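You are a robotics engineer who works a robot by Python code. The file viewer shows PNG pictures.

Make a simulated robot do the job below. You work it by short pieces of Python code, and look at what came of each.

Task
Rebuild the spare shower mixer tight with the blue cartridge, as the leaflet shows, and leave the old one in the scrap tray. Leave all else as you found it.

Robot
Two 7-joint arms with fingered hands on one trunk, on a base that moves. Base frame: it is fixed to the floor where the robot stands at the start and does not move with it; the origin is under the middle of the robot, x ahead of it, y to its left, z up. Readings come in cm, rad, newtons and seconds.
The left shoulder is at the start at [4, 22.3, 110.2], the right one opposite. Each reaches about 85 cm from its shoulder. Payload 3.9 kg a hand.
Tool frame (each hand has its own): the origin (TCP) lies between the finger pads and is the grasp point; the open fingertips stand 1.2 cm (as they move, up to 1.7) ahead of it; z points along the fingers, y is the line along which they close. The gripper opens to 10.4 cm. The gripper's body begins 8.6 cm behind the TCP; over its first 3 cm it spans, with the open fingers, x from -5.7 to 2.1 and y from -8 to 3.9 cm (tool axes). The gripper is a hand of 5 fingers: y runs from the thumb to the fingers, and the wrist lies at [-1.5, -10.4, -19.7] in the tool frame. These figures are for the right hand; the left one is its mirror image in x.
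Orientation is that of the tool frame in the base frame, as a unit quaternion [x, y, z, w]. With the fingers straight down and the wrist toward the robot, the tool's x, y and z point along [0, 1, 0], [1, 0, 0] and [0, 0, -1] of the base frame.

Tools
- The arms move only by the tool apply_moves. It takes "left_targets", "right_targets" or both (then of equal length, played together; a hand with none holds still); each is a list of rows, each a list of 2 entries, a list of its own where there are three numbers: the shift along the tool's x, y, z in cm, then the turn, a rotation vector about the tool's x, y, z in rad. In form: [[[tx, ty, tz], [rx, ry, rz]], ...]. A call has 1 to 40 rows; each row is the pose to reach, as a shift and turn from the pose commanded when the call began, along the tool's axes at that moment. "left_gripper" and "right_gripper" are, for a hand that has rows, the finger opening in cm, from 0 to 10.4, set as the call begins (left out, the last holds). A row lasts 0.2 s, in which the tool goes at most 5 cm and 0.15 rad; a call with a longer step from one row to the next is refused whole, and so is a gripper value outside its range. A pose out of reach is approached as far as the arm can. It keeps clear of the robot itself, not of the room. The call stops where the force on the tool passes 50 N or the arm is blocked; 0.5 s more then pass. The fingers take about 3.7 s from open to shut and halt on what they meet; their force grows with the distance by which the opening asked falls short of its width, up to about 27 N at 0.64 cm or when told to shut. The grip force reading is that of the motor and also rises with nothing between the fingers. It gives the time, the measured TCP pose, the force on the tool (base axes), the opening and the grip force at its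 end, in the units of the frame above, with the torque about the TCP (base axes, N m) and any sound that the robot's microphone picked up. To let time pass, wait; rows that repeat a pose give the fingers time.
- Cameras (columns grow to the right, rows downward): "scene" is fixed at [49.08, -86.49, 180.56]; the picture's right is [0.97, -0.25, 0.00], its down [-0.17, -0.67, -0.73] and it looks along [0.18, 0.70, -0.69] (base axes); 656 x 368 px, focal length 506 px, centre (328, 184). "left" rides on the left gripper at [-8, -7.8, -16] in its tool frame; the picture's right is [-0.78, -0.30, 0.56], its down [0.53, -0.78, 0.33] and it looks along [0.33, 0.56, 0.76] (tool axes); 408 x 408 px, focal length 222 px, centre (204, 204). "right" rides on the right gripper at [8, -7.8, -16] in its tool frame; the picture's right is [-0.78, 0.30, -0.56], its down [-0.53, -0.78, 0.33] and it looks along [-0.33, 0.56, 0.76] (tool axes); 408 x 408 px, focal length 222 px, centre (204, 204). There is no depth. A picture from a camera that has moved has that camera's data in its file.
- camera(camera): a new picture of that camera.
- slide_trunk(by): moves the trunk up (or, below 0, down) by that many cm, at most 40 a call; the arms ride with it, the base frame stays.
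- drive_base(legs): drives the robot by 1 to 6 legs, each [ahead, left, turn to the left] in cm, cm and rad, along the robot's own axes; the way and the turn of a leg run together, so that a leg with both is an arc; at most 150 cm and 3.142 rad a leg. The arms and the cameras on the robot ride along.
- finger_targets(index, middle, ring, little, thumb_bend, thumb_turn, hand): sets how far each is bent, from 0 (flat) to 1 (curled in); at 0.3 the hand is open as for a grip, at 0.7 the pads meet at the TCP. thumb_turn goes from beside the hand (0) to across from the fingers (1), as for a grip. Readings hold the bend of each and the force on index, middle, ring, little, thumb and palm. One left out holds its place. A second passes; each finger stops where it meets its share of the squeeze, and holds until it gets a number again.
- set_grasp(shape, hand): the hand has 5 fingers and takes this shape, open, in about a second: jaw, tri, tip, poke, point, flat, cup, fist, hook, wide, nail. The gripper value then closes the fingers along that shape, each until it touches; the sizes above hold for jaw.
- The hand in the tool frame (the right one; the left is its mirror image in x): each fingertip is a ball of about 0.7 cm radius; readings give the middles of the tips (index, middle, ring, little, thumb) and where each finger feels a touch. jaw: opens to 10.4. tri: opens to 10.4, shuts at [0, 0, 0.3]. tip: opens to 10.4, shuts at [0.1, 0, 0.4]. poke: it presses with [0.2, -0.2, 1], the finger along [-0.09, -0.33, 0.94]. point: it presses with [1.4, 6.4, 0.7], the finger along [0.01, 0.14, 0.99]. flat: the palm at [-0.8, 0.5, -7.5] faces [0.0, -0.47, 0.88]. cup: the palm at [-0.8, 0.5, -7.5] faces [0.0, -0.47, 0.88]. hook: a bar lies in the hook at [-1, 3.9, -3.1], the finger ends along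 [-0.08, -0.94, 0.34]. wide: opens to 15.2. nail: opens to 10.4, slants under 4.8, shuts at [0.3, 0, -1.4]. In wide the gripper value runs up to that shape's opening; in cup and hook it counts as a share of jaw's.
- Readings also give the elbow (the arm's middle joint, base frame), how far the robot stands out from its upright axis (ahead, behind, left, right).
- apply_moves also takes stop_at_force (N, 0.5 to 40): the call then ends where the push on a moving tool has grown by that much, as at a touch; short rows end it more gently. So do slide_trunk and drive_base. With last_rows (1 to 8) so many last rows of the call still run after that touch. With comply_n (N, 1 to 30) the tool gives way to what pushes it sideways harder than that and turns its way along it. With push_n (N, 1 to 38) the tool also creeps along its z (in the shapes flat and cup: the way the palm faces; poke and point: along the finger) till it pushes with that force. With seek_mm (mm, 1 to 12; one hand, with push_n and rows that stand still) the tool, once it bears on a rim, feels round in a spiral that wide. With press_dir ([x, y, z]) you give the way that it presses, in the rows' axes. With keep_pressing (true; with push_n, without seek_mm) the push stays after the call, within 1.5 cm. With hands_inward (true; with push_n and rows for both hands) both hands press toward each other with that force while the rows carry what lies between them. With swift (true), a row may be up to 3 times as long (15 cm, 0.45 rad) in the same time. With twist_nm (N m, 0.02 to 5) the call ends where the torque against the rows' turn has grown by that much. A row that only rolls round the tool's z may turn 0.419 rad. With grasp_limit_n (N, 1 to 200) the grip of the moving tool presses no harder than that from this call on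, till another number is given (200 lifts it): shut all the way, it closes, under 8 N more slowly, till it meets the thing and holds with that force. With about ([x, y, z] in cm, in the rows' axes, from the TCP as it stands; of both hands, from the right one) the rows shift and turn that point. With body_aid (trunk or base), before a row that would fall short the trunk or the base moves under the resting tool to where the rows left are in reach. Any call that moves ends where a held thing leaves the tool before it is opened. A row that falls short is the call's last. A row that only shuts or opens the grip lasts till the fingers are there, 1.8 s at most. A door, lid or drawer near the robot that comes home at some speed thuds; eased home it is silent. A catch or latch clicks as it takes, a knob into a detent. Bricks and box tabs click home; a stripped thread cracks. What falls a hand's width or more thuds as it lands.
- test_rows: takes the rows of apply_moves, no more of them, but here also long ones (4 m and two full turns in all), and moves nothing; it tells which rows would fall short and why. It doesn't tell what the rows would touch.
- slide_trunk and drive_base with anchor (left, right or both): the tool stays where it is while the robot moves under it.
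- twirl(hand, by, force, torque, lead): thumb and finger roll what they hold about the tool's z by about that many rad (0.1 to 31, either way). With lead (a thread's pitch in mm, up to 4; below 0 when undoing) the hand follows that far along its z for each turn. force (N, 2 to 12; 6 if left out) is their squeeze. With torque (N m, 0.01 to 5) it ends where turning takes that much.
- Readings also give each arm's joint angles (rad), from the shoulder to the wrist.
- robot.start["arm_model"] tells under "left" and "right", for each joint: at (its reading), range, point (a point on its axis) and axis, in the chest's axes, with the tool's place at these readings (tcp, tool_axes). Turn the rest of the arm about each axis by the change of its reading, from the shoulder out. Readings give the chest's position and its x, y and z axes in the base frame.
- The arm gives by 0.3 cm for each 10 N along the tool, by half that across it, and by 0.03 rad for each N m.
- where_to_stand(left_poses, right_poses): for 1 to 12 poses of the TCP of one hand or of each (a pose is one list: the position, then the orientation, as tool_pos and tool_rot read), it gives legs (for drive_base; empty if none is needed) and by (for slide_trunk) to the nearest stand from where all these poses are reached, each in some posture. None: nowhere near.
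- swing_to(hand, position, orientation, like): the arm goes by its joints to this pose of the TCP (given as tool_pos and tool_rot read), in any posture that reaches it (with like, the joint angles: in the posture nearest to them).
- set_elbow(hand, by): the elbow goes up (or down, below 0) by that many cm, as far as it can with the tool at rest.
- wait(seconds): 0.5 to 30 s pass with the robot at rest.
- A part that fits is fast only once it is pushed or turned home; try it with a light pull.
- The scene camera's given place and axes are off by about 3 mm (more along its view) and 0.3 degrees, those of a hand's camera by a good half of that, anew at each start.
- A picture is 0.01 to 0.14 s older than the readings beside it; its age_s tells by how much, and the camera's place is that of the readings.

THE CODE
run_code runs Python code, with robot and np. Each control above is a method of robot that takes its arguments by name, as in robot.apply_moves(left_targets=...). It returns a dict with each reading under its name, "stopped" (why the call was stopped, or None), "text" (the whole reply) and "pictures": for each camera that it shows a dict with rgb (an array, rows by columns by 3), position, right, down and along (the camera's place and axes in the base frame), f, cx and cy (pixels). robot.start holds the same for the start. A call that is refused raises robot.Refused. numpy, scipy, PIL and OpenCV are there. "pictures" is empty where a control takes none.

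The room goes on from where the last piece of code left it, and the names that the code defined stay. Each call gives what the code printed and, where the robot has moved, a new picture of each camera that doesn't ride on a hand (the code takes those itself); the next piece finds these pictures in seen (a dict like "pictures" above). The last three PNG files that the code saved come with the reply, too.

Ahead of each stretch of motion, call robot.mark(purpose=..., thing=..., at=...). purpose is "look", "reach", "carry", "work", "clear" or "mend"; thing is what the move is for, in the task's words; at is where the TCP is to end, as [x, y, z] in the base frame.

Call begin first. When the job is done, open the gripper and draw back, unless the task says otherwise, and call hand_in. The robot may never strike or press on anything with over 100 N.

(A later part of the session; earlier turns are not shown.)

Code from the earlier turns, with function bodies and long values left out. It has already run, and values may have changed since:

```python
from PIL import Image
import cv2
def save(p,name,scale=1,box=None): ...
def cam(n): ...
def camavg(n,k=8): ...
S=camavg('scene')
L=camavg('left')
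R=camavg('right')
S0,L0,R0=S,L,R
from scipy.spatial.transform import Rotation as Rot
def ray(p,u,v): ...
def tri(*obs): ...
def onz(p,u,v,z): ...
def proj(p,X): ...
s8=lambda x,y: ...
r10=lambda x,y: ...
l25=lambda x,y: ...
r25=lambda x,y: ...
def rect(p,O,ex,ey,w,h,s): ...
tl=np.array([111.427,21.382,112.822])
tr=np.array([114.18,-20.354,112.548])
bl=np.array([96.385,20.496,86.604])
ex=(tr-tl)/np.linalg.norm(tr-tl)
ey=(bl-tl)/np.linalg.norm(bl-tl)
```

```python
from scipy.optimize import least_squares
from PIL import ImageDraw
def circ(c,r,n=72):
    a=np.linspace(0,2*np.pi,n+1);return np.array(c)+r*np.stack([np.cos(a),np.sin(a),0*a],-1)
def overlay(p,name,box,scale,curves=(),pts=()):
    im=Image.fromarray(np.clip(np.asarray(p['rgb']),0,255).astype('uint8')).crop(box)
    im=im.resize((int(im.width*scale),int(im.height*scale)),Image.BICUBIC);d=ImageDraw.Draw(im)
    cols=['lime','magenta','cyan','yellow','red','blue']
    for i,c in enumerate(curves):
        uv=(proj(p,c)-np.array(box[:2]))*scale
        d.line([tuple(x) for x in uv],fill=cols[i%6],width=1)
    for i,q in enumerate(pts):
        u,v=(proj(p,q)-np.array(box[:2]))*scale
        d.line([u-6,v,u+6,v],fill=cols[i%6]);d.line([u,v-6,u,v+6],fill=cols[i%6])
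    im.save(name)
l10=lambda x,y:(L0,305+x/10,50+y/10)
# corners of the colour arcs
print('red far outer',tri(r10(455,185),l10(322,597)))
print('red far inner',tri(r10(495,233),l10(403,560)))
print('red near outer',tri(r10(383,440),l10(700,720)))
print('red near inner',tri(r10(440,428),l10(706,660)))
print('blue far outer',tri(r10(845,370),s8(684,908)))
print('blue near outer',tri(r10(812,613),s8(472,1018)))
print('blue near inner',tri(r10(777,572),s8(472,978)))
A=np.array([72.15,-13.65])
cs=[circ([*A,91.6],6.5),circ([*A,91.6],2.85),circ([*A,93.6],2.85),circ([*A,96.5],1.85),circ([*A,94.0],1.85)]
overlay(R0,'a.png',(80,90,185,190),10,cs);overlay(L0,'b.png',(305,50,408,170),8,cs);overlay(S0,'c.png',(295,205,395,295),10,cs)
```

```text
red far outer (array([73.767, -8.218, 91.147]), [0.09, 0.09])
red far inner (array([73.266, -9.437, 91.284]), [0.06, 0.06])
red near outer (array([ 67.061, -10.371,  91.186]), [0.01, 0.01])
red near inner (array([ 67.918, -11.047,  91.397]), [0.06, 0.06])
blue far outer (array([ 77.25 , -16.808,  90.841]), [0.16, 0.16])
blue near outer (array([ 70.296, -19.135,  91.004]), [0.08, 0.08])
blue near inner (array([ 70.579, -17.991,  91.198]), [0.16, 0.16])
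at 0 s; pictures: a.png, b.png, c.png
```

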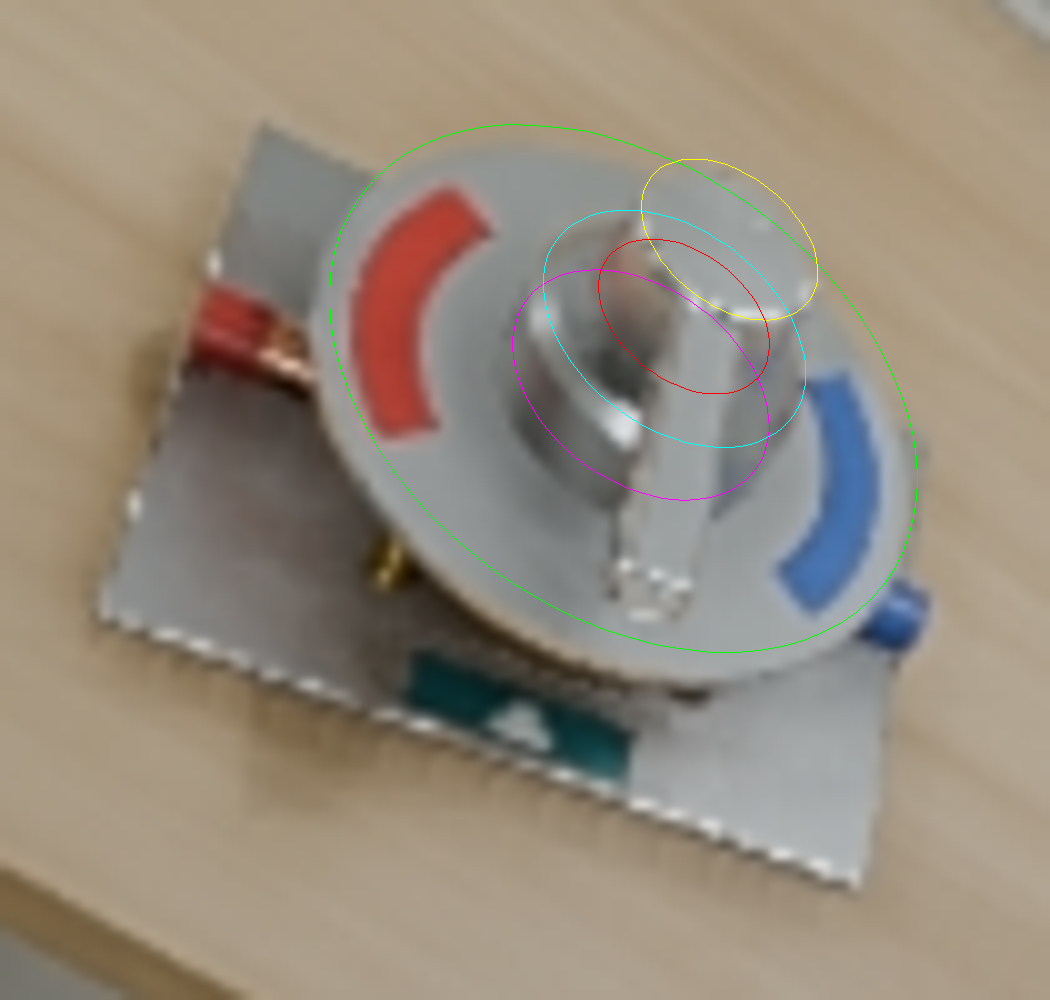

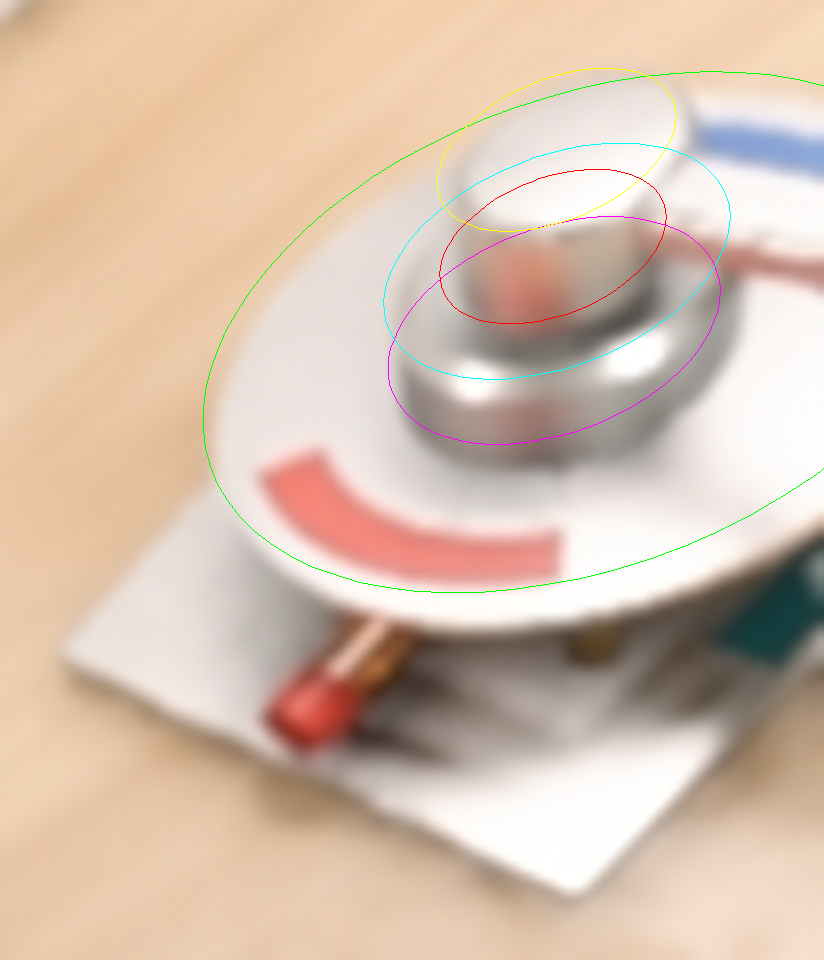

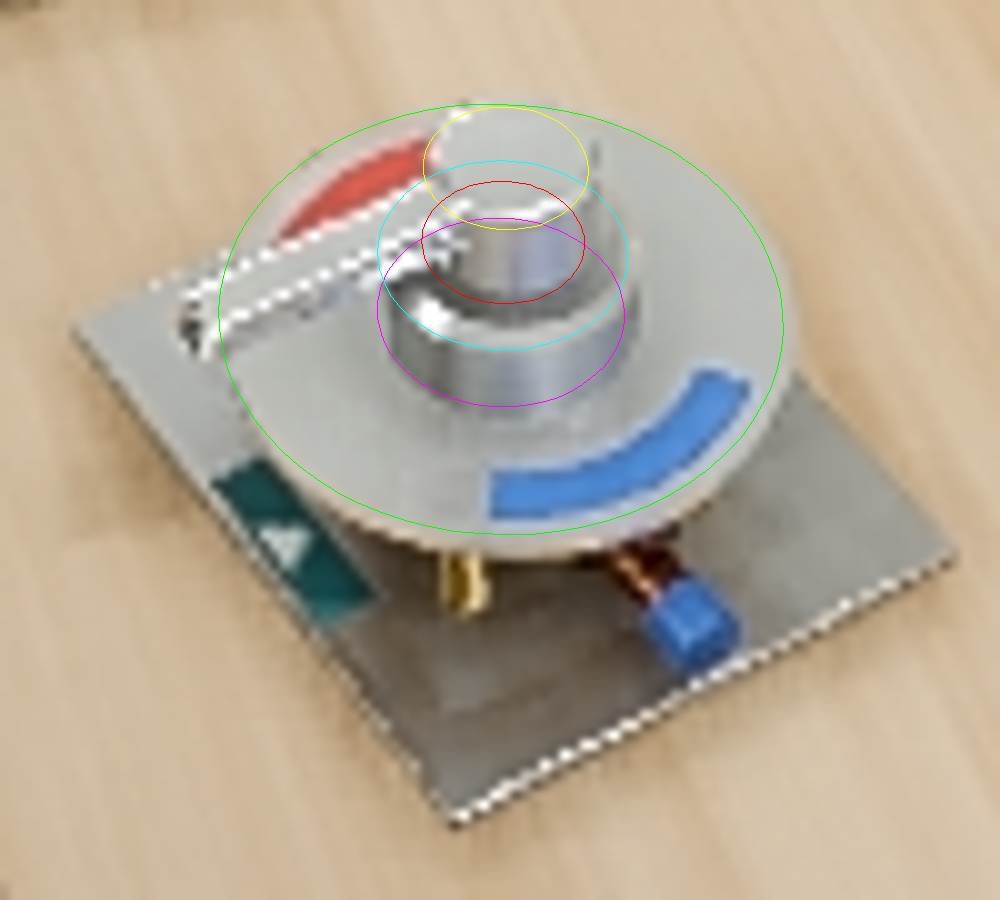

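```python
AM=robot.start['arm_model']
def fk(side,q):
    m=AM[side];Rm=np.eye(3);t=np.zeros(3);pts=[]
    for i in range(7):
        a=np.array(m['axis'][i]);a=a/np.linalg.norm(a);p=np.array(m['point'][i])
        pts.append(Rm@p+t)
        Ri=Rot.from_rotvec(a*(q[i]-m['at'][i])).as_matrix()
        t=t+Rm@(p-Ri@p);Rm=Rm@Ri
    return Rm@np.array(m['tcp'])+t,Rm@np.array(m['tool_axes']).T,np.array(pts)
CP=np.array(robot.start['chest position']);CA=np.array(robot.start['chest axes']).T
def ik(side,P,Rw,q0=None,cp=None,ca=None,w=0.02):
    cp=CP if cp is None else cp;ca=CA if ca is None else ca
    m=AM[side];lo,hi=np.array(m['range']).T
    q0=np.clip(np.array(m['at'] if q0 is None else q0),lo+.031,hi-.031)
    Pc=ca.T@(np.array(P)-cp);Rc=ca.T@Rw
    def f(q):
        p,Rr,_=fk(side,q)
        return np.r_[p-Pc,20*Rot.from_matrix(Rr@Rc.T).as_rotvec(),w*(q-q0)]
    s=least_squares(f,q0,bounds=(lo+.03,hi-.03),max_nfev=60)
    return s.x,float(np.linalg.norm(s.fun[:6])),fk(side,s.x)[2]@ca.T+cp
RD=np.array([[0,1,0],[1,0,0],[0,0,-1.]]).T
def Rdown(h,tilt=0):
    # h: heading of tool y (deg); tilt: fingers lean forward (deg)
    return Rot.from_euler('z',h,degrees=True).as_matrix()@Rot.from_euler('y',-tilt,degrees=True).as_matrix()@RD
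import time;t0=time.time()
for dx,dy,dz in[(0,0,0),(12,-12,0),(18,-15,0),(18,-25,0),(18,-15,8)]:
  for side in('left','right'):
    ok=[]
    h0=-45 if side=='left' else 45
    q00,_,_=ik(side,[72,-13.6,92],Rdown(h0),cp=CP+[dx,dy,dz])
    for sg in(1,-1):
        q=q00
        for k in range(0,14):
            h=h0+sg*k*15
            q,e,_=ik(side,[72,-13.6,92],Rdown(h),q,cp=CP+[dx,dy,dz])
            if e<.1: ok.append(h)
            elif k>0: break
    print(dx,dy,dz,side,(min(ok),max(ok)) if ok else None,q00)
print(time.time()-t0)
top=rect(S0,[115,45,86.5],[0,-1,0],[-1,0,0],110,70,11);Image.fromarray(top).save('a.png')
```

```text
0 0 0 left None [ 1.727 -0.178 -1.748  0.59  -1.571  0.742 -2.972]
0 0 0 right None [ 1.847  0.458 -1.903  1.156 -1.571  0.674 -2.972]
12 -12 0 left (-45, 75) [ 1.615  0.327 -1.427  1.328 -1.799  1.047 -2.904]
12 -12 0 right (-90, 45) [ 1.559  0.399 -1.338  1.375 -1.826  1.096 -2.956]
18 -15 0 left (-45, 120) [ 1.562  0.499 -1.372  1.66  -1.895  1.119 -2.746]
18 -15 0 right (-105, 45) [ 1.512  0.411 -1.303  1.621 -1.963  1.18  -2.728]
18 -25 0 left (-45, 150) [ 1.537  0.753 -1.336  1.735 -1.769  1.089 -2.942]
18 -25 0 right (-45, 60) [ 1.492  0.118 -1.268  1.413 -2.085  1.232 -2.673]
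18 -15 8 left (-45, 120) [ 1.435  0.501 -1.446  1.64  -2.021  0.989 -2.733]
18 -15 8 right (-105, 45) [ 1.439  0.424 -1.45   1.6   -2.05   1.003 -2.693]
6.024432182312012
at 0 s; pictures: a.png
```

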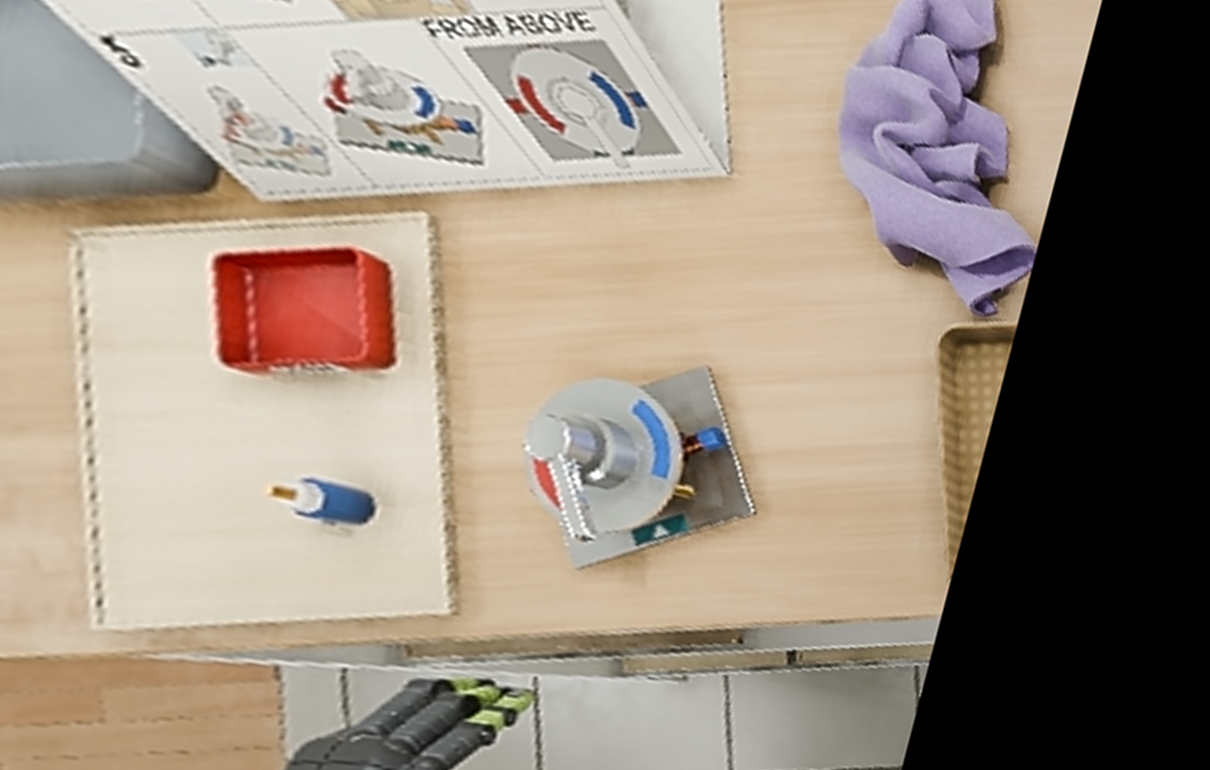

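```python
TH=np.radians(18);EU=np.array([np.cos(TH),np.sin(TH),0]);EV=np.array([-np.sin(TH),np.cos(TH),0]);EZ=np.array([0,0,1.])
A=np.array([72.05,-13.65,0])
def stand(x,y,h):
    Rz=Rot.from_euler('z',h,degrees=True).as_matrix();return dict(cp=Rz@CP+[x,y,0],ca=Rz@CA)
for z in(15,25,30):print('base edge',z,onz(*l25(948,1000),z),onz(*l25(965,920),z),onz(*r25(45,900),z),onz(S0,196,365,z))
press=A-5*EU-6.3*EV+EZ*86.7;print(press)
for st in[(15,0,-25),(14,-4,-20),(16,-5,-20),(15,-8,-15)]:
    k=stand(*st);print(st)
    ok=[];q00,_,_=ik('left',A+92*EZ,Rdown(-20),**k)
    for sg in(1,-1):
        q=q00
        for j in range(14):
            h=-20+sg*j*10;q,e,pp=ik('left',A+92*EZ,Rdown(h),q,**k)
            if e<.1:ok.append(h)
            else:break
    print(' left range',min(ok),max(ok))
    for n,P,h in[('lever',A+95*EZ,-60),('leverup',A+100*EZ,-60),('leverdn',[86,-2,88],-60),('plate',[70,26,88],-20),('cart',[68.4,11.7,91],-55),('tray',[86,15,92],-40)]:
        q,e,pp=ik('left',P,Rdown(h),q00,**k);print(' ',n,round(e,2),q)
    for h,t in[(30,35),(45,35),(45,45),(60,45)]:
        q,e,pp=ik('right',press+EZ,Rdown(h,t),**k);print('  right',h,t,round(e,2),q,pp[3])
```

```text
base edge 15 [16.216 21.699 15.   ] [23.751 14.043 15.   ] [ 17.73  -21.041  15.   ] [26.07   5.951 15.   ]
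base edge 25 [18.647 20.4   25.   ] [25.531 13.406 25.   ] [ 19.365 -20.63   25.   ] [27.46   0.367 25.   ]
base edge 30 [19.862 19.751 30.   ] [26.421 13.088 30.   ] [ 20.182 -20.424  30.   ] [28.155 -2.424 30.   ]
[ 69.242 -21.187  86.7  ]
(15, 0, -25)
 left range -60 100
  lever 0.0 [ 1.773  0.703 -1.572  1.629 -1.715  1.018 -2.766]
  leverup 0.0 [ 1.787  0.683 -1.438  1.594 -1.683  1.158 -2.803]
  leverdn 4.11 [ 1.913  0.808 -2.063  1.408 -1.571  0.605 -2.972]
  plate 0.0 [ 1.414  1.783 -1.439  2.092 -1.902  0.855 -2.603]
  cart 0.79 [ 2.579  1.413 -2.536  2.096 -1.617  0.816 -2.972]
  tray 2.28 [ 2.058  1.172 -2.059  1.504 -1.571  0.792 -2.972]
  right 30 35 0.0 [ 1.248  0.56  -1.355  1.61  -2.091  0.313 -2.972] [ 26.401 -47.309  98.753]
  right 45 35 0.0 [ 1.731  0.463 -2.072  1.399 -2.629 -0.339 -2.068] [ 30.892 -46.451 110.996]
  right 45 45 0.0 [ 1.52   0.532 -1.841  1.379 -2.662 -0.401 -2.209] [ 28.901 -47.601 105.245]
  right 60 45 0.0 [ 1.569  0.394 -1.953  1.064 -2.82  -0.832 -2.009] [ 32.38  -44.71  106.272]
(14, -4, -20)
 left range -60 100
  lever 0.0 [ 1.799  0.674 -1.614  1.579 -1.623  0.974 -2.891]
  leverup 0.0 [ 1.727  0.647 -1.352  1.544 -1.669  1.19  -2.924]
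  leverdn 5.44 [ 1.93   0.739 -2.119  1.38  -1.571  0.543 -2.972]
  plate 0.0 [ 1.45   1.68  -1.449  1.953 -1.804  0.852 -2.775]
  cart 2.37 [ 2.529  1.31  -2.536  2.046 -1.615  0.735 -2.972]
  tray 3.81 [ 2.043  1.08  -2.085  1.442 -1.571  0.735 -2.972]
  right 30 35 0.0 [ 1.141  0.567 -1.229  1.688 -2.368  0.423 -2.764] [ 28.081 -49.906  96.276]
  right 45 35 0.0 [ 1.711  0.525 -2.026  1.5   -2.496 -0.206 -2.216] [ 32.486 -50.284 110.444]
  right 45 45 0.0 [ 1.472  0.593 -1.771  1.485 -2.562 -0.269 -2.346] [ 30.291 -51.434 104.183]
  right 60 45 0.0 [ 1.551  0.481 -1.899  1.206 -2.827 -0.684 -2.035] [ 33.29  -49.098 105.944]
(16, -5, -20)
 left range -60 110
  lever 0.0 [ 1.858  0.721 -1.687  1.683 -1.624  0.939 -2.823]
  leverup 0.0 [ 1.814  0.707 -1.472  1.648 -1.621  1.126 -2.859]
  leverdn 4.88 [ 1.96   0.787 -2.138  1.456 -1.571  0.55  -2.972]
  plate 0.0 [ 1.424  1.752 -1.44   2.008 -1.791  0.828 -2.788]
  cart 2.34 [ 2.572  1.398 -2.536  2.11  -1.648  0.811 -2.972]
  tray 3.49 [ 2.103  1.134 -2.138  1.516 -1.571  0.74  -2.972]
  right 30 35 0.0 [ 1.018  0.556 -1.096  1.777 -2.416  0.521 -2.81 ] [ 28.589 -50.123  93.428]
  right 45 35 0.0 [ 1.686  0.57  -1.982  1.602 -2.413 -0.133 -2.339] [ 33.408 -52.244 109.802]
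  right 45 45 0.0 [ 1.434  0.634 -1.728  1.585 -2.511 -0.204 -2.438] [ 31.055 -53.185 103.401]
  right 60 45 0.0 [ 1.635  0.5   -2.042  1.329 -2.603 -0.648 -2.206] [ 34.998 -50.702 108.19 ]
(15, -8, -15)
 left range -60 110
  lever 0.0 [ 1.621  0.652 -1.354  1.602 -1.713  1.118 -2.97 ]
  leverup 0.07 [ 1.804  0.648 -1.464  1.57  -1.571  1.116 -2.972]
  leverdn 6.12 [ 1.958  0.696 -2.171  1.405 -1.571  0.494 -2.972]
  plate 0.0 [ 1.499  1.619 -1.483  1.871 -1.722  0.849 -2.92 ]
  cart 3.55 [ 2.507  1.261 -2.536  2.047 -1.633  0.697 -2.972]
  tray 4.81 [ 2.054  1.024 -2.124  1.439 -1.571  0.688 -2.972]
  right 30 35 0.0 [ 0.979  0.578 -1.064  1.828 -2.573  0.576 -2.663] [ 30.423 -52.245  92.82 ]
  right 45 35 0.0 [ 1.59   0.647 -1.843  1.668 -2.196 -0.    -2.621] [ 34.555 -55.179 107.423]
  right 45 45 0.0 [ 1.334  0.69  -1.598  1.654 -2.404 -0.091 -2.604] [ 32.17  -55.693 101.355]
  right 60 45 0.0 [ 1.547  0.599 -1.886  1.416 -2.74  -0.515 -2.149] [ 35.541 -54.081 106.082]
at 0 s; pictures: none, as the robot has not moved
```

```python
from scipy.spatial.transform import Slerp
ST=dict(robot.start)
def upd(r,show=('left',)):
    global ST
    for k,v in r.items():
        if k not in('pictures',):ST[k]=v
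    print('t',r.get('t'),'stopped:',r.get('stopped'))
    for s in show:
        P,Rm=pose(s)
        print(s,'pos',P,'head %.1f'%np.degrees(np.arctan2(Rm[1,1],Rm[0,1])),'z',Rm[:,2],'F',ST[s+'_wrist_force'],'T',ST[s+'_torque'],'w',ST[s+'_width'],'g',ST[s+'_grip_force'],'ff',ST[s+'_finger forces'])
    known=set(robot.start.keys())
    for k,v in r.items():
        if k not in known:print('  ',k,':',v)
    return r
def pose(s):
    return np.array(ST[s+'_tool_pos'],float),Rot.from_quat(ST[s+'_tool_rot']).as_matrix()
def rows_for(s,wps,v=3.5,w=0.12,blend=2.5,start=None,n=None):
    P0,R0_=pose(s) if start is None else start
    Ps=[P0]+[np.array(p,float) for p,_ in wps];Rs=[R0_]
    for _,r in wps:Rs.append(Rs[-1] if r is None else r)
    d=[max(np.linalg.norm(Ps[i+1]-Ps[i])/v,Rot.from_matrix(Rs[i].T@Rs[i+1]).magnitude()/w,1e-4) for i in range(len(wps))]
    T=np.r_[0,np.cumsum(d)];sl=Slerp(T,Rot.from_matrix(Rs));Ps=np.array(Ps)
    lin=lambda t:np.array([np.interp(t,T,Ps[:,k]) for k in range(3)])
    if n is None:n=int(np.ceil(T[-1]+(1.0 if T[-1]>1.5 else 0)))
    wt=np.ones(n)
    if n>2:wt[0]=.6;wt[-1]=.4
    ts=np.cumsum(wt)/wt.sum()*T[-1];rows=[]
    for t in ts:
        t=min(t,T[-1]);h=min(blend/v,t,T[-1]-t)
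        P=np.mean([lin(x) for x in np.linspace(t-h,t+h,9)],0)
        rows.append([(R0_.T@(P-P0)).tolist(),Rot.from_matrix(R0_.T@sl(t).as_matrix()).as_rotvec().tolist()])
    return rows
def move(s,wps,grip=None,v=3.5,w=0.12,blend=2.5,hold=0,n=None,start=None,**kw):
    rows=rows_for(s,wps,v,w,blend,start,n);rows+= [rows[-1]]*hold
    a={s+'_targets':rows}
    if grip is not None:a[s+'_gripper']=grip
    return upd(robot.apply_moves(**a,**kw),(s,))
def test(s,wps,**k):
    r=robot.test_rows(**{s+'_targets':rows_for(s,wps,**k)});print(r['text'])
robot.mark(purpose='reach',thing='spare shower mixer',at=[69.2,-10,114.8])
r=upd(robot.drive_base(legs=[[16,2,-0.436]]),('left','right'))
print(r['text']);print(r['pictures'].keys())
L1=camavg('left');R1=camavg('right');save(L1,'l.png',2.5);save(R1,'r.png',2.5)
```

```text
t 2.2 stopped: None
left pos [ 68.96  -9.07 114.8 ] head -24.2 z [-0.002  0.003 -1.   ] F [-0.2, 0.6, -0.1] T [0.0, -0.04, -0.02] w 10.36 g 0.0 ff [0.0, 0.1, 0.1, 0.1, 0.0, 0.1]
right pos [ 46.03 -41.48 114.02] head -24.1 z [-0.003  0.001 -1.   ] F [1.3, 1.1, -0.4] T [-0.03, -0.03, -0.01] w 10.35 g 0.0 ff [0.0, 0.0, 0.0, 0.1, 0.0, 0.0]
t: 2.2
left_tool_pos: [68.96, -9.07, 114.8]
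left_tool_rot: [0.84, 0.543, 0.0, -0.002]
left_wrist_force: [-0.2, 0.6, -0.1]
left_torque: [0.0, -0.04, -0.02]
left_width: 10.36
left_grip_force: 0.0
left_shape: jaw
left_bend: [0.3, 0.3, 0.3, 0.3, 0.3, 0.97]
left_finger forces: [0.0, 0.1, 0.1, 0.1, 0.0, 0.1]
left_fingertips: [[-0.58, 5.82, 0.26], [1.14, 5.91, 0.42], [2.78, 5.97, -0.02], [4.24, 5.72, -1.84], [0.03, -5.89, 0.16]]
left_joint angles: [1.93, 0.604, -1.112, 1.682, -1.873, 1.822, -2.176]
left_elbow: [59.88, 21.96, 117.96]
right_tool_pos: [46.03, -41.48, 114.02]
right_tool_rot: [0.839, 0.544, -0.001, -0.001]
right_wrist_force: [1.3, 1.1, -0.4]
right_torque: [-0.03, -0.03, -0.01]
right_width: 10.35
right_grip_force: 0.0
right_shape: jaw
right_bend: [0.3, 0.3, 0.3, 0.3, 0.3, 0.97]
right_finger forces: [0.0, 0.0, 0.0, 0.1, 0.0, 0.0]
right_fingertips: [[0.64, 5.79, 0.29], [-1.12, 5.96, 0.35], [-2.79, 5.87, 0.04], [-4.34, 5.77, -1.96], [0.0, -5.92, 0.19]]
right_joint angles: [1.73, 0.864, -0.766, 1.977, -1.806, 2.007, -2.232]
right_elbow: [20.55, -54.06, 113.0]
trunk travel left (down, up): [-22.2, 17.0]
robot x, y, heading: [15.71, -1.52, -0.424]
stands out: [59.6, 40.6, 47.1, 54.3]
chest position: [15.72, -1.45, 110.59]
chest axes: [[0.9073, -0.4069, -0.106], [0.4092, 0.9124, 0.0005], [0.0965, -0.0438, 0.9944]]
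dict_keys([])
at 2 s; pictures: scene, l.png, r.png
```

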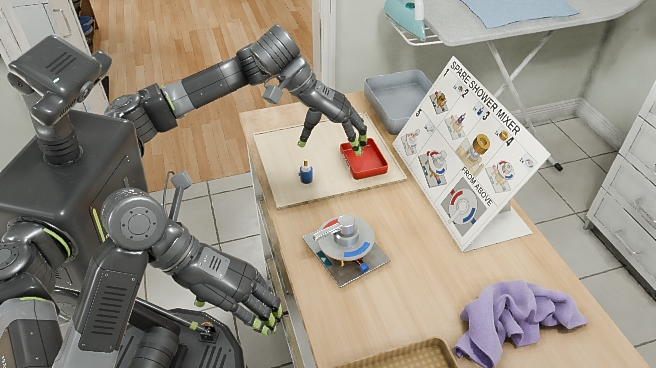

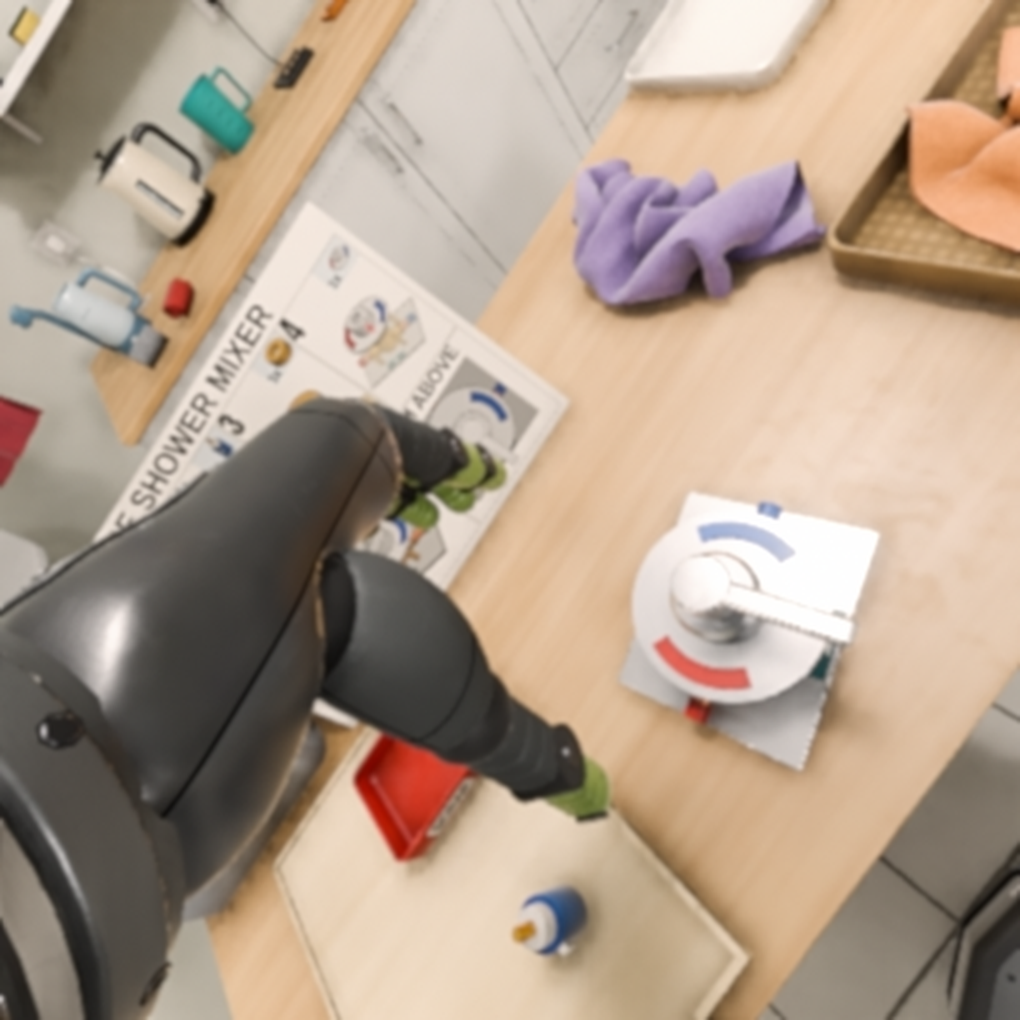

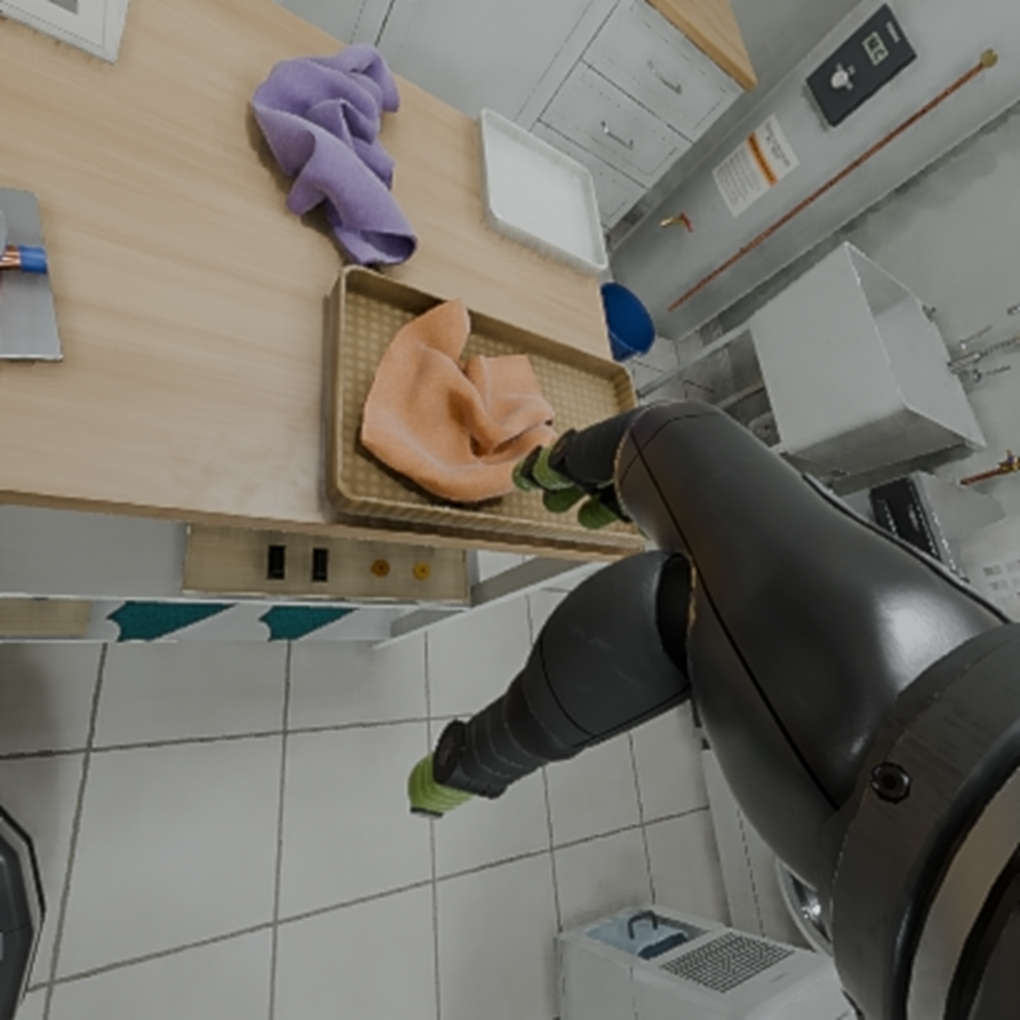

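```python
def basecurve(A,th,z=86.7):
    eu=np.array([np.cos(th),np.sin(th),0]);ev=np.array([-np.sin(th),np.cos(th),0])
    return np.array([np.r_[A[:2],z]+a*7*eu+b*8.5*ev for a,b in[(1,1),(1,-1),(-1,-1),(-1,1),(1,1)]])
cs=[circ(A+91.1*EZ,6.5),circ(A+93.3*EZ,2.85),circ(A+96.4*EZ,1.8),basecurve(A,TH)]
overlay(L1,'a.png',(240,190,360,315),9,cs)
save(L1,'b.png',20,(195,345,245,395))
overlay(R1,'c.png',(0,65,50,155),10,cs)
RR=Rdown(28,35)
tipo=np.array([0.2,-0.2,1.0])
test('right',[(press-RR@tipo+5*EZ-2*EU,RR),(press-RR@tipo,RR)])
test('left',[(A+101*EZ,Rdown(-57)),(A+95*EZ,Rdown(-57))])
```

```text
every row is in reach
right fingertips at the last pose, as now bent (base frame): [[73.0, -18.7, 90.9], [73.9, -20.1, 90.8], [74.5, -21.7, 91.2], [74.1, -23.6, 92.6], [64.8, -23.7, 84.2]]
every row is in reach
left fingertips at the last pose, as now bent (base frame): [[74.8, -18.8, 94.8], [76.2, -17.9, 94.7], [77.7, -17.1, 95.1], [78.8, -16.0, 97.0], [68.9, -8.6, 94.9]]
at 2 s; pictures: scene, a.png, b.png, c.png
```

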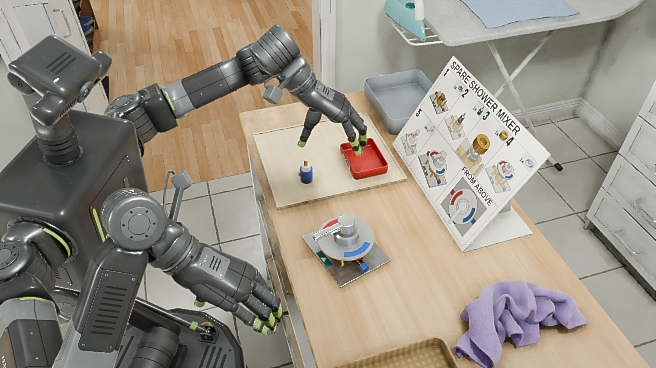

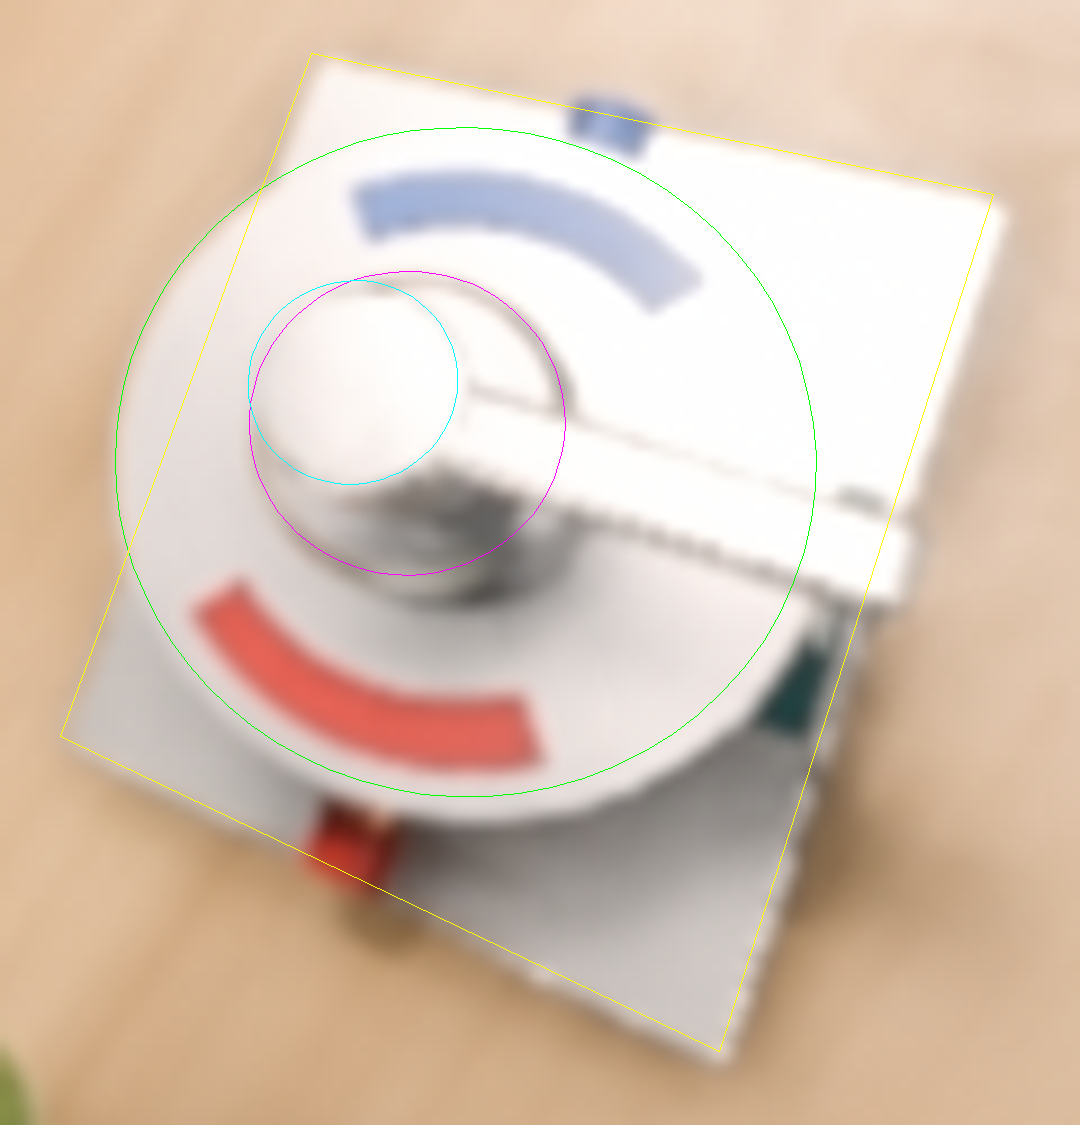

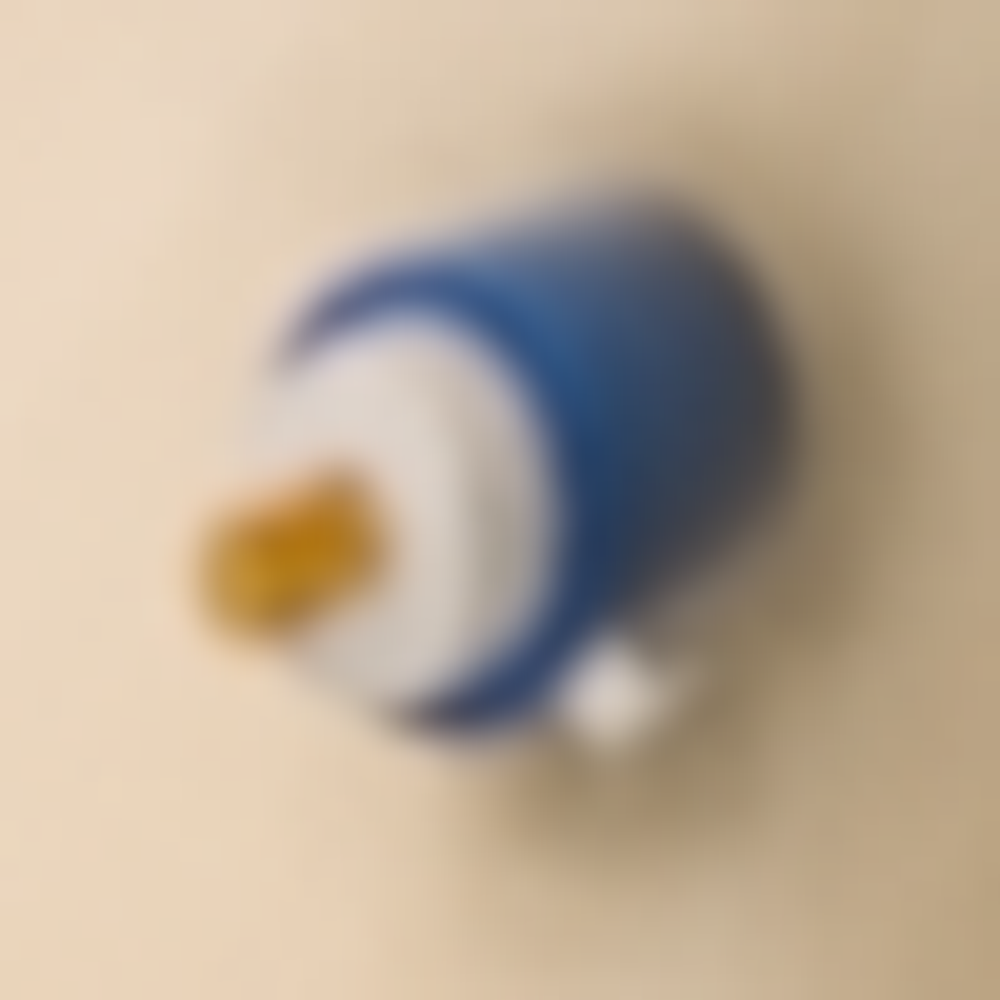

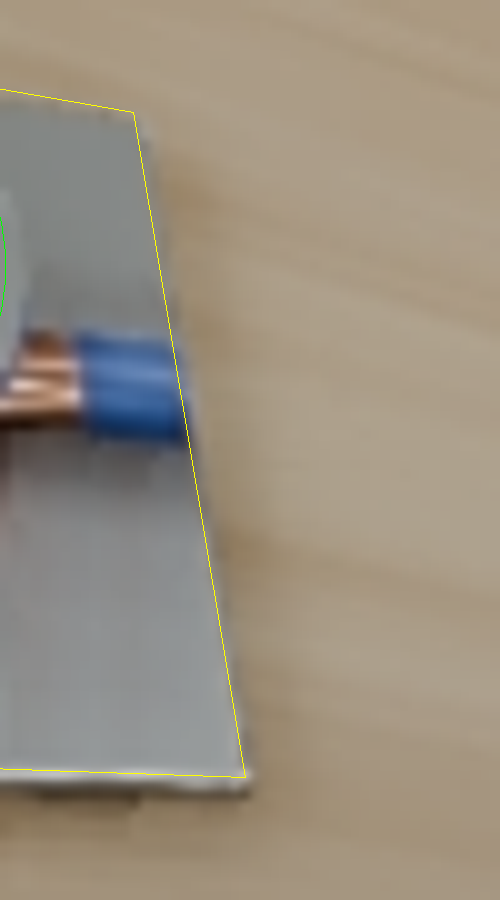

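```python
robot.mark(purpose='reach',thing='spare shower mixer (base plate, to steady it)',at=(press-RR@tipo).tolist())
r=upd(robot.set_grasp(shape='poke',hand='right'),('right',))
ft=np.array(ST['right_fingertips']);print(ft,ST['right_bend'])
print('tips rel. to press point',(ft-tipo)@RR.T)
r=move('right',[(press-RR@tipo+4*EZ-1.5*EU-0.5*EV,RR)],v=3.8)
R2=camavg('right');L2=camavg('left');save(L2,'l.png',2.5);save(R2,'r.png',2.5)
print(ST['right_elbow'],ST['right_joint angles'],ST['chest position'],ST['left_tool_pos'])
```

```text
t 3.9 stopped: None
right pos [ 46.01 -41.48 114.02] head -24.1 z [-0.003  0.001 -1.   ] F [0.5, 0.1, -0.8] T [0.01, -0.04, -0.01] w 0.0 g 0.0 ff [0.1, 0.1, 0.0, 0.0, 0.0, 0.0]
[[ 0.19  0.7   0.59]
 [-0.89 -0.44 -4.65]
 [-2.54 -0.75 -5.03]
 [-3.67 -0.78 -5.53]
 [ 1.14  0.17 -3.82]] [0.66, 0.92, 0.92, 0.92, 1.0, 0.94]
tips rel. to press point [[ 0.448  0.227  0.852]
 [-2.523 -2.576  4.491]
 [-2.165 -4.255  4.624]
 [-1.91  -5.398  5.016]
 [-2.615 -0.326  4.161]]
t 7.2 stopped: None
right pos [ 67.75 -22.59  91.69] head 28.1 z [ 0.506  0.268 -0.82 ] F [0.5, -0.1, -0.2] T [0.01, -0.01, -0.01] w 0.0 g 0.1 ff [0.1, 0.0, 0.1, 0.0, 0.1, 0.0]
   right joints allow a turn about the tool's z of : [0.698, -0.175]
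[26.08, -49.97, 99.31] [1.243, 0.641, -1.26, 1.792, -2.265, 0.457, -2.759] [15.77, -1.4, 110.59] [68.93, -9.03, 114.72]
at 7 s; pictures: scene, l.png, r.png
```

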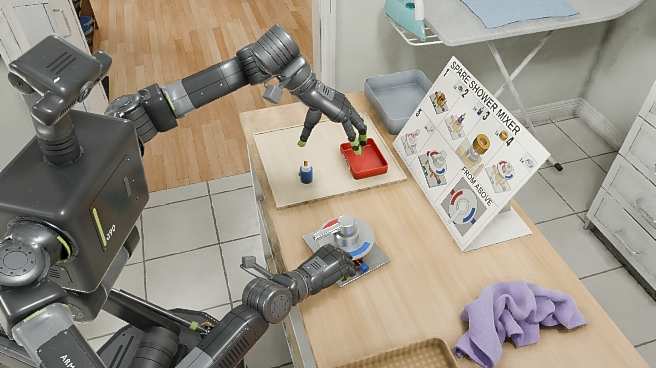

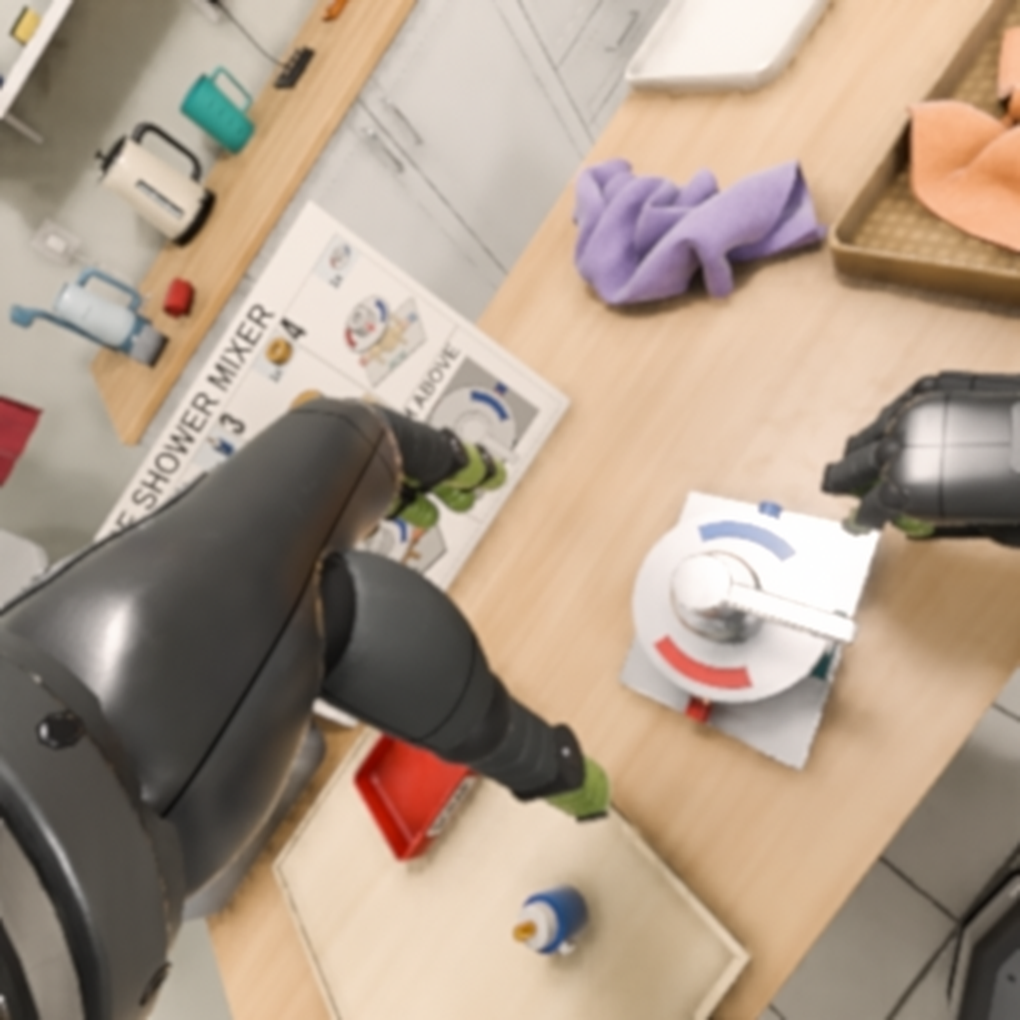

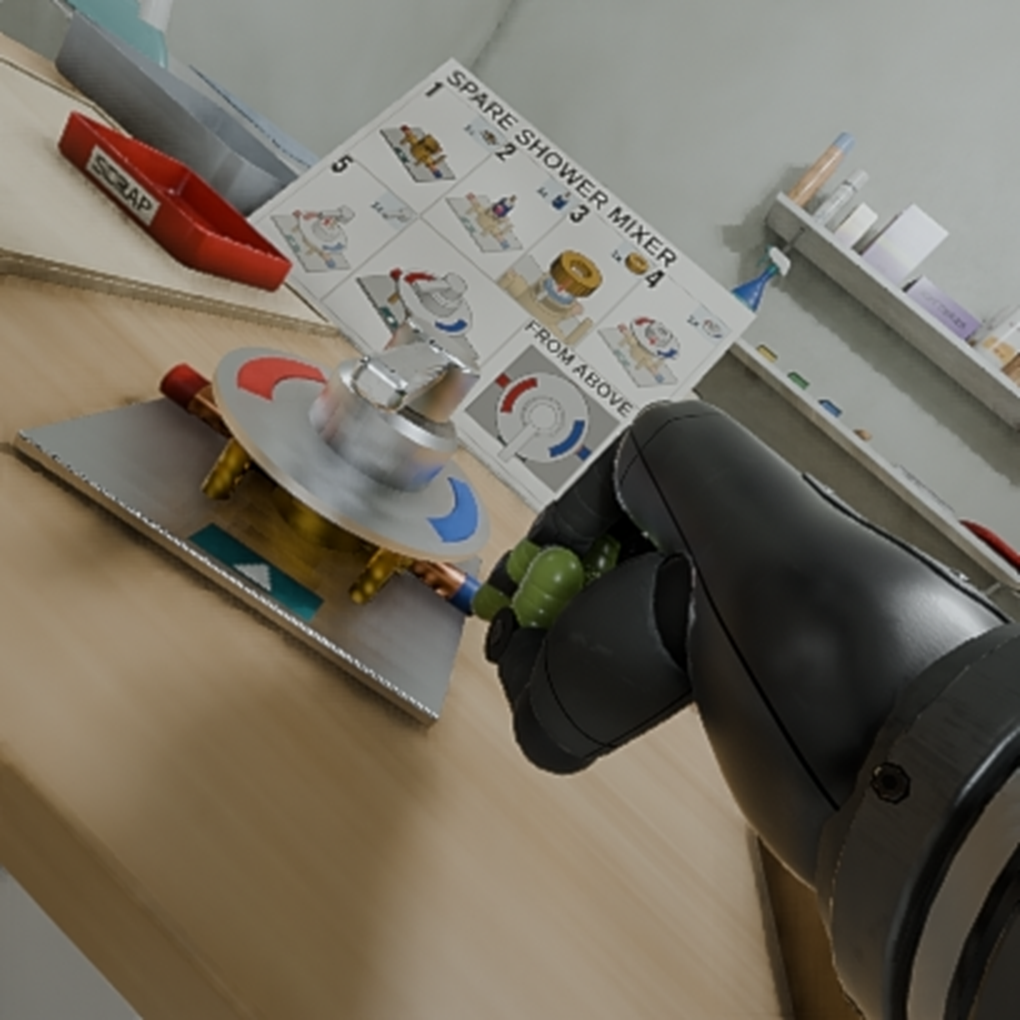

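```python
for z in(93,95):
    q=onz(L2,822/2.5,488/2.5,z)-A;print('knuckle local',q@EU,q@EV)
P,Rm=pose('right');q=P+Rm@ft[0]-A;print('tip local',q@EU,q@EV,q[2])
press=A-5.8*EU-7.0*EV+EZ*86.7
robot.mark(purpose='work',thing='spare shower mixer (hold its base plate down)',at=(press-RR@tipo).tolist())
r=move('right',[(press-RR@tipo+0.45*EZ,RR)],v=2)
P,Rm=pose('right')
r=upd(robot.apply_moves(right_targets=[[[0,0,0],[0,0,0]]]*6,push_n=10,press_dir=(Rm.T@-EZ).tolist(),keep_pressing=True),('right',))
print(r['text'])
R3=camavg('right');L3=camavg('left');save(L3,'l.png',6,(230,140,408,320));save(R3,'r.png',2.5)
```

```text
knuckle local -4.261089500339952 -8.603249236745505
knuckle local -4.690331971262149 -7.902354983921531
tip local -5.987454912139125 -6.827885673699658 91.60678018832745
t 8.3 stopped: None
right pos [ 68.46 -22.3   88.22] head 28.3 z [ 0.505  0.269 -0.82 ] F [0.4, 1.0, 0.6] T [0.02, -0.01, -0.01] w 0.0 g 0.0 ff [0.0, 0.1, 0.0, 0.1, 0.0, 0.0]
   right joints allow a turn about the tool's z of : [0.524, -0.175]
t 9.8 stopped: None
right pos [ 68.51 -22.3   87.47] head 28.4 z [ 0.51   0.275 -0.815] F [-1.3, -0.2, 10.0] T [0.03, -0.03, 0.02] w 0.0 g 0.0 ff [10.6, 0.0, 0.0, 0.0, 0.0, 0.0]
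   left_mean force : [-0.05, 0.06, 0.08]
   right_mean force : [-0.72, -0.55, 6.02]
   right_still pressing with : 10
   right_touch : [[0.23, 0.01, 0.79], None, None, None, None]
   right joints allow a turn about the tool's z of : [0.524, -0.175]
t: 9.8
left_tool_pos: [68.88, -9.04, 114.72]
left_tool_rot: [0.84, 0.543, -0.001, -0.001]
left_wrist_force: [-0.2, 0.5, 0.0]
left_mean force: [-0.05, 0.06, 0.08]
left_torque: [0.02, -0.01, -0.03]
left_width: 10.36
left_grip_force: 0.0
left_shape: jaw
left_bend: [0.3, 0.3, 0.3, 0.3, 0.3, 0.97]
left_finger forces: [0.0, 0.0, 0.0, 0.1, 0.0, 0.1]
left_fingertips: [[-0.58, 5.82, 0.26], [1.14, 5.91, 0.42], [2.78, 5.97, -0.02], [4.24, 5.72, -1.84], [0.03, -5.89, 0.16]]
left_joint angles: [1.927, 0.604, -1.114, 1.681, -1.874, 1.819, -2.178]
left_elbow: [59.74, 22.18, 118.14]
right_tool_pos: [68.51, -22.3, 87.47]
right_tool_rot: [0.488, 0.818, 0.261, 0.156]
right_wrist_force: [-1.3, -0.2, 10.0]
right_mean force: [-0.72, -0.55, 6.02]
right_still pressing with: 10
right_torque: [0.03, -0.03, 0.02]
right_width: 0.0
right_grip_force: 0.0
right_shape: poke
right_bend: [0.7, 0.93, 0.95, 0.96, 1.0, 1.0]
right_finger forces: [10.6, 0.0, 0.0, 0.0, 0.0, 0.0]
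right_fingertips: [[0.21, 0.19, 0.37], [-0.9, -0.45, -4.65], [-2.56, -0.74, -5.53], [-3.76, -0.92, -6.19], [0.55, -0.29, -4.13]]
right_touch: [[0.23, 0.01, 0.79], -, -, -, -]
right_joint angles: [1.196, 0.613, -1.323, 1.709, -2.34, 0.342, -2.744]
right_elbow: [25.73, -49.24, 97.86]
right joints allow a turn about the tool's z of: [0.524, -0.175]
trunk travel left (down, up): [-22.2, 17.0]
robot x, y, heading: [15.7, -1.51, -0.424]
stands out: [60.9, 40.6, 47.2, 46.8]
chest position: [15.72, -1.35, 110.58]
chest axes: [[0.9075, -0.407, -0.1039], [0.4092, 0.9124, 0.0001], [0.0948, -0.0426, 0.9946]]
at 10 s; pictures: scene, l.png, r.png
```

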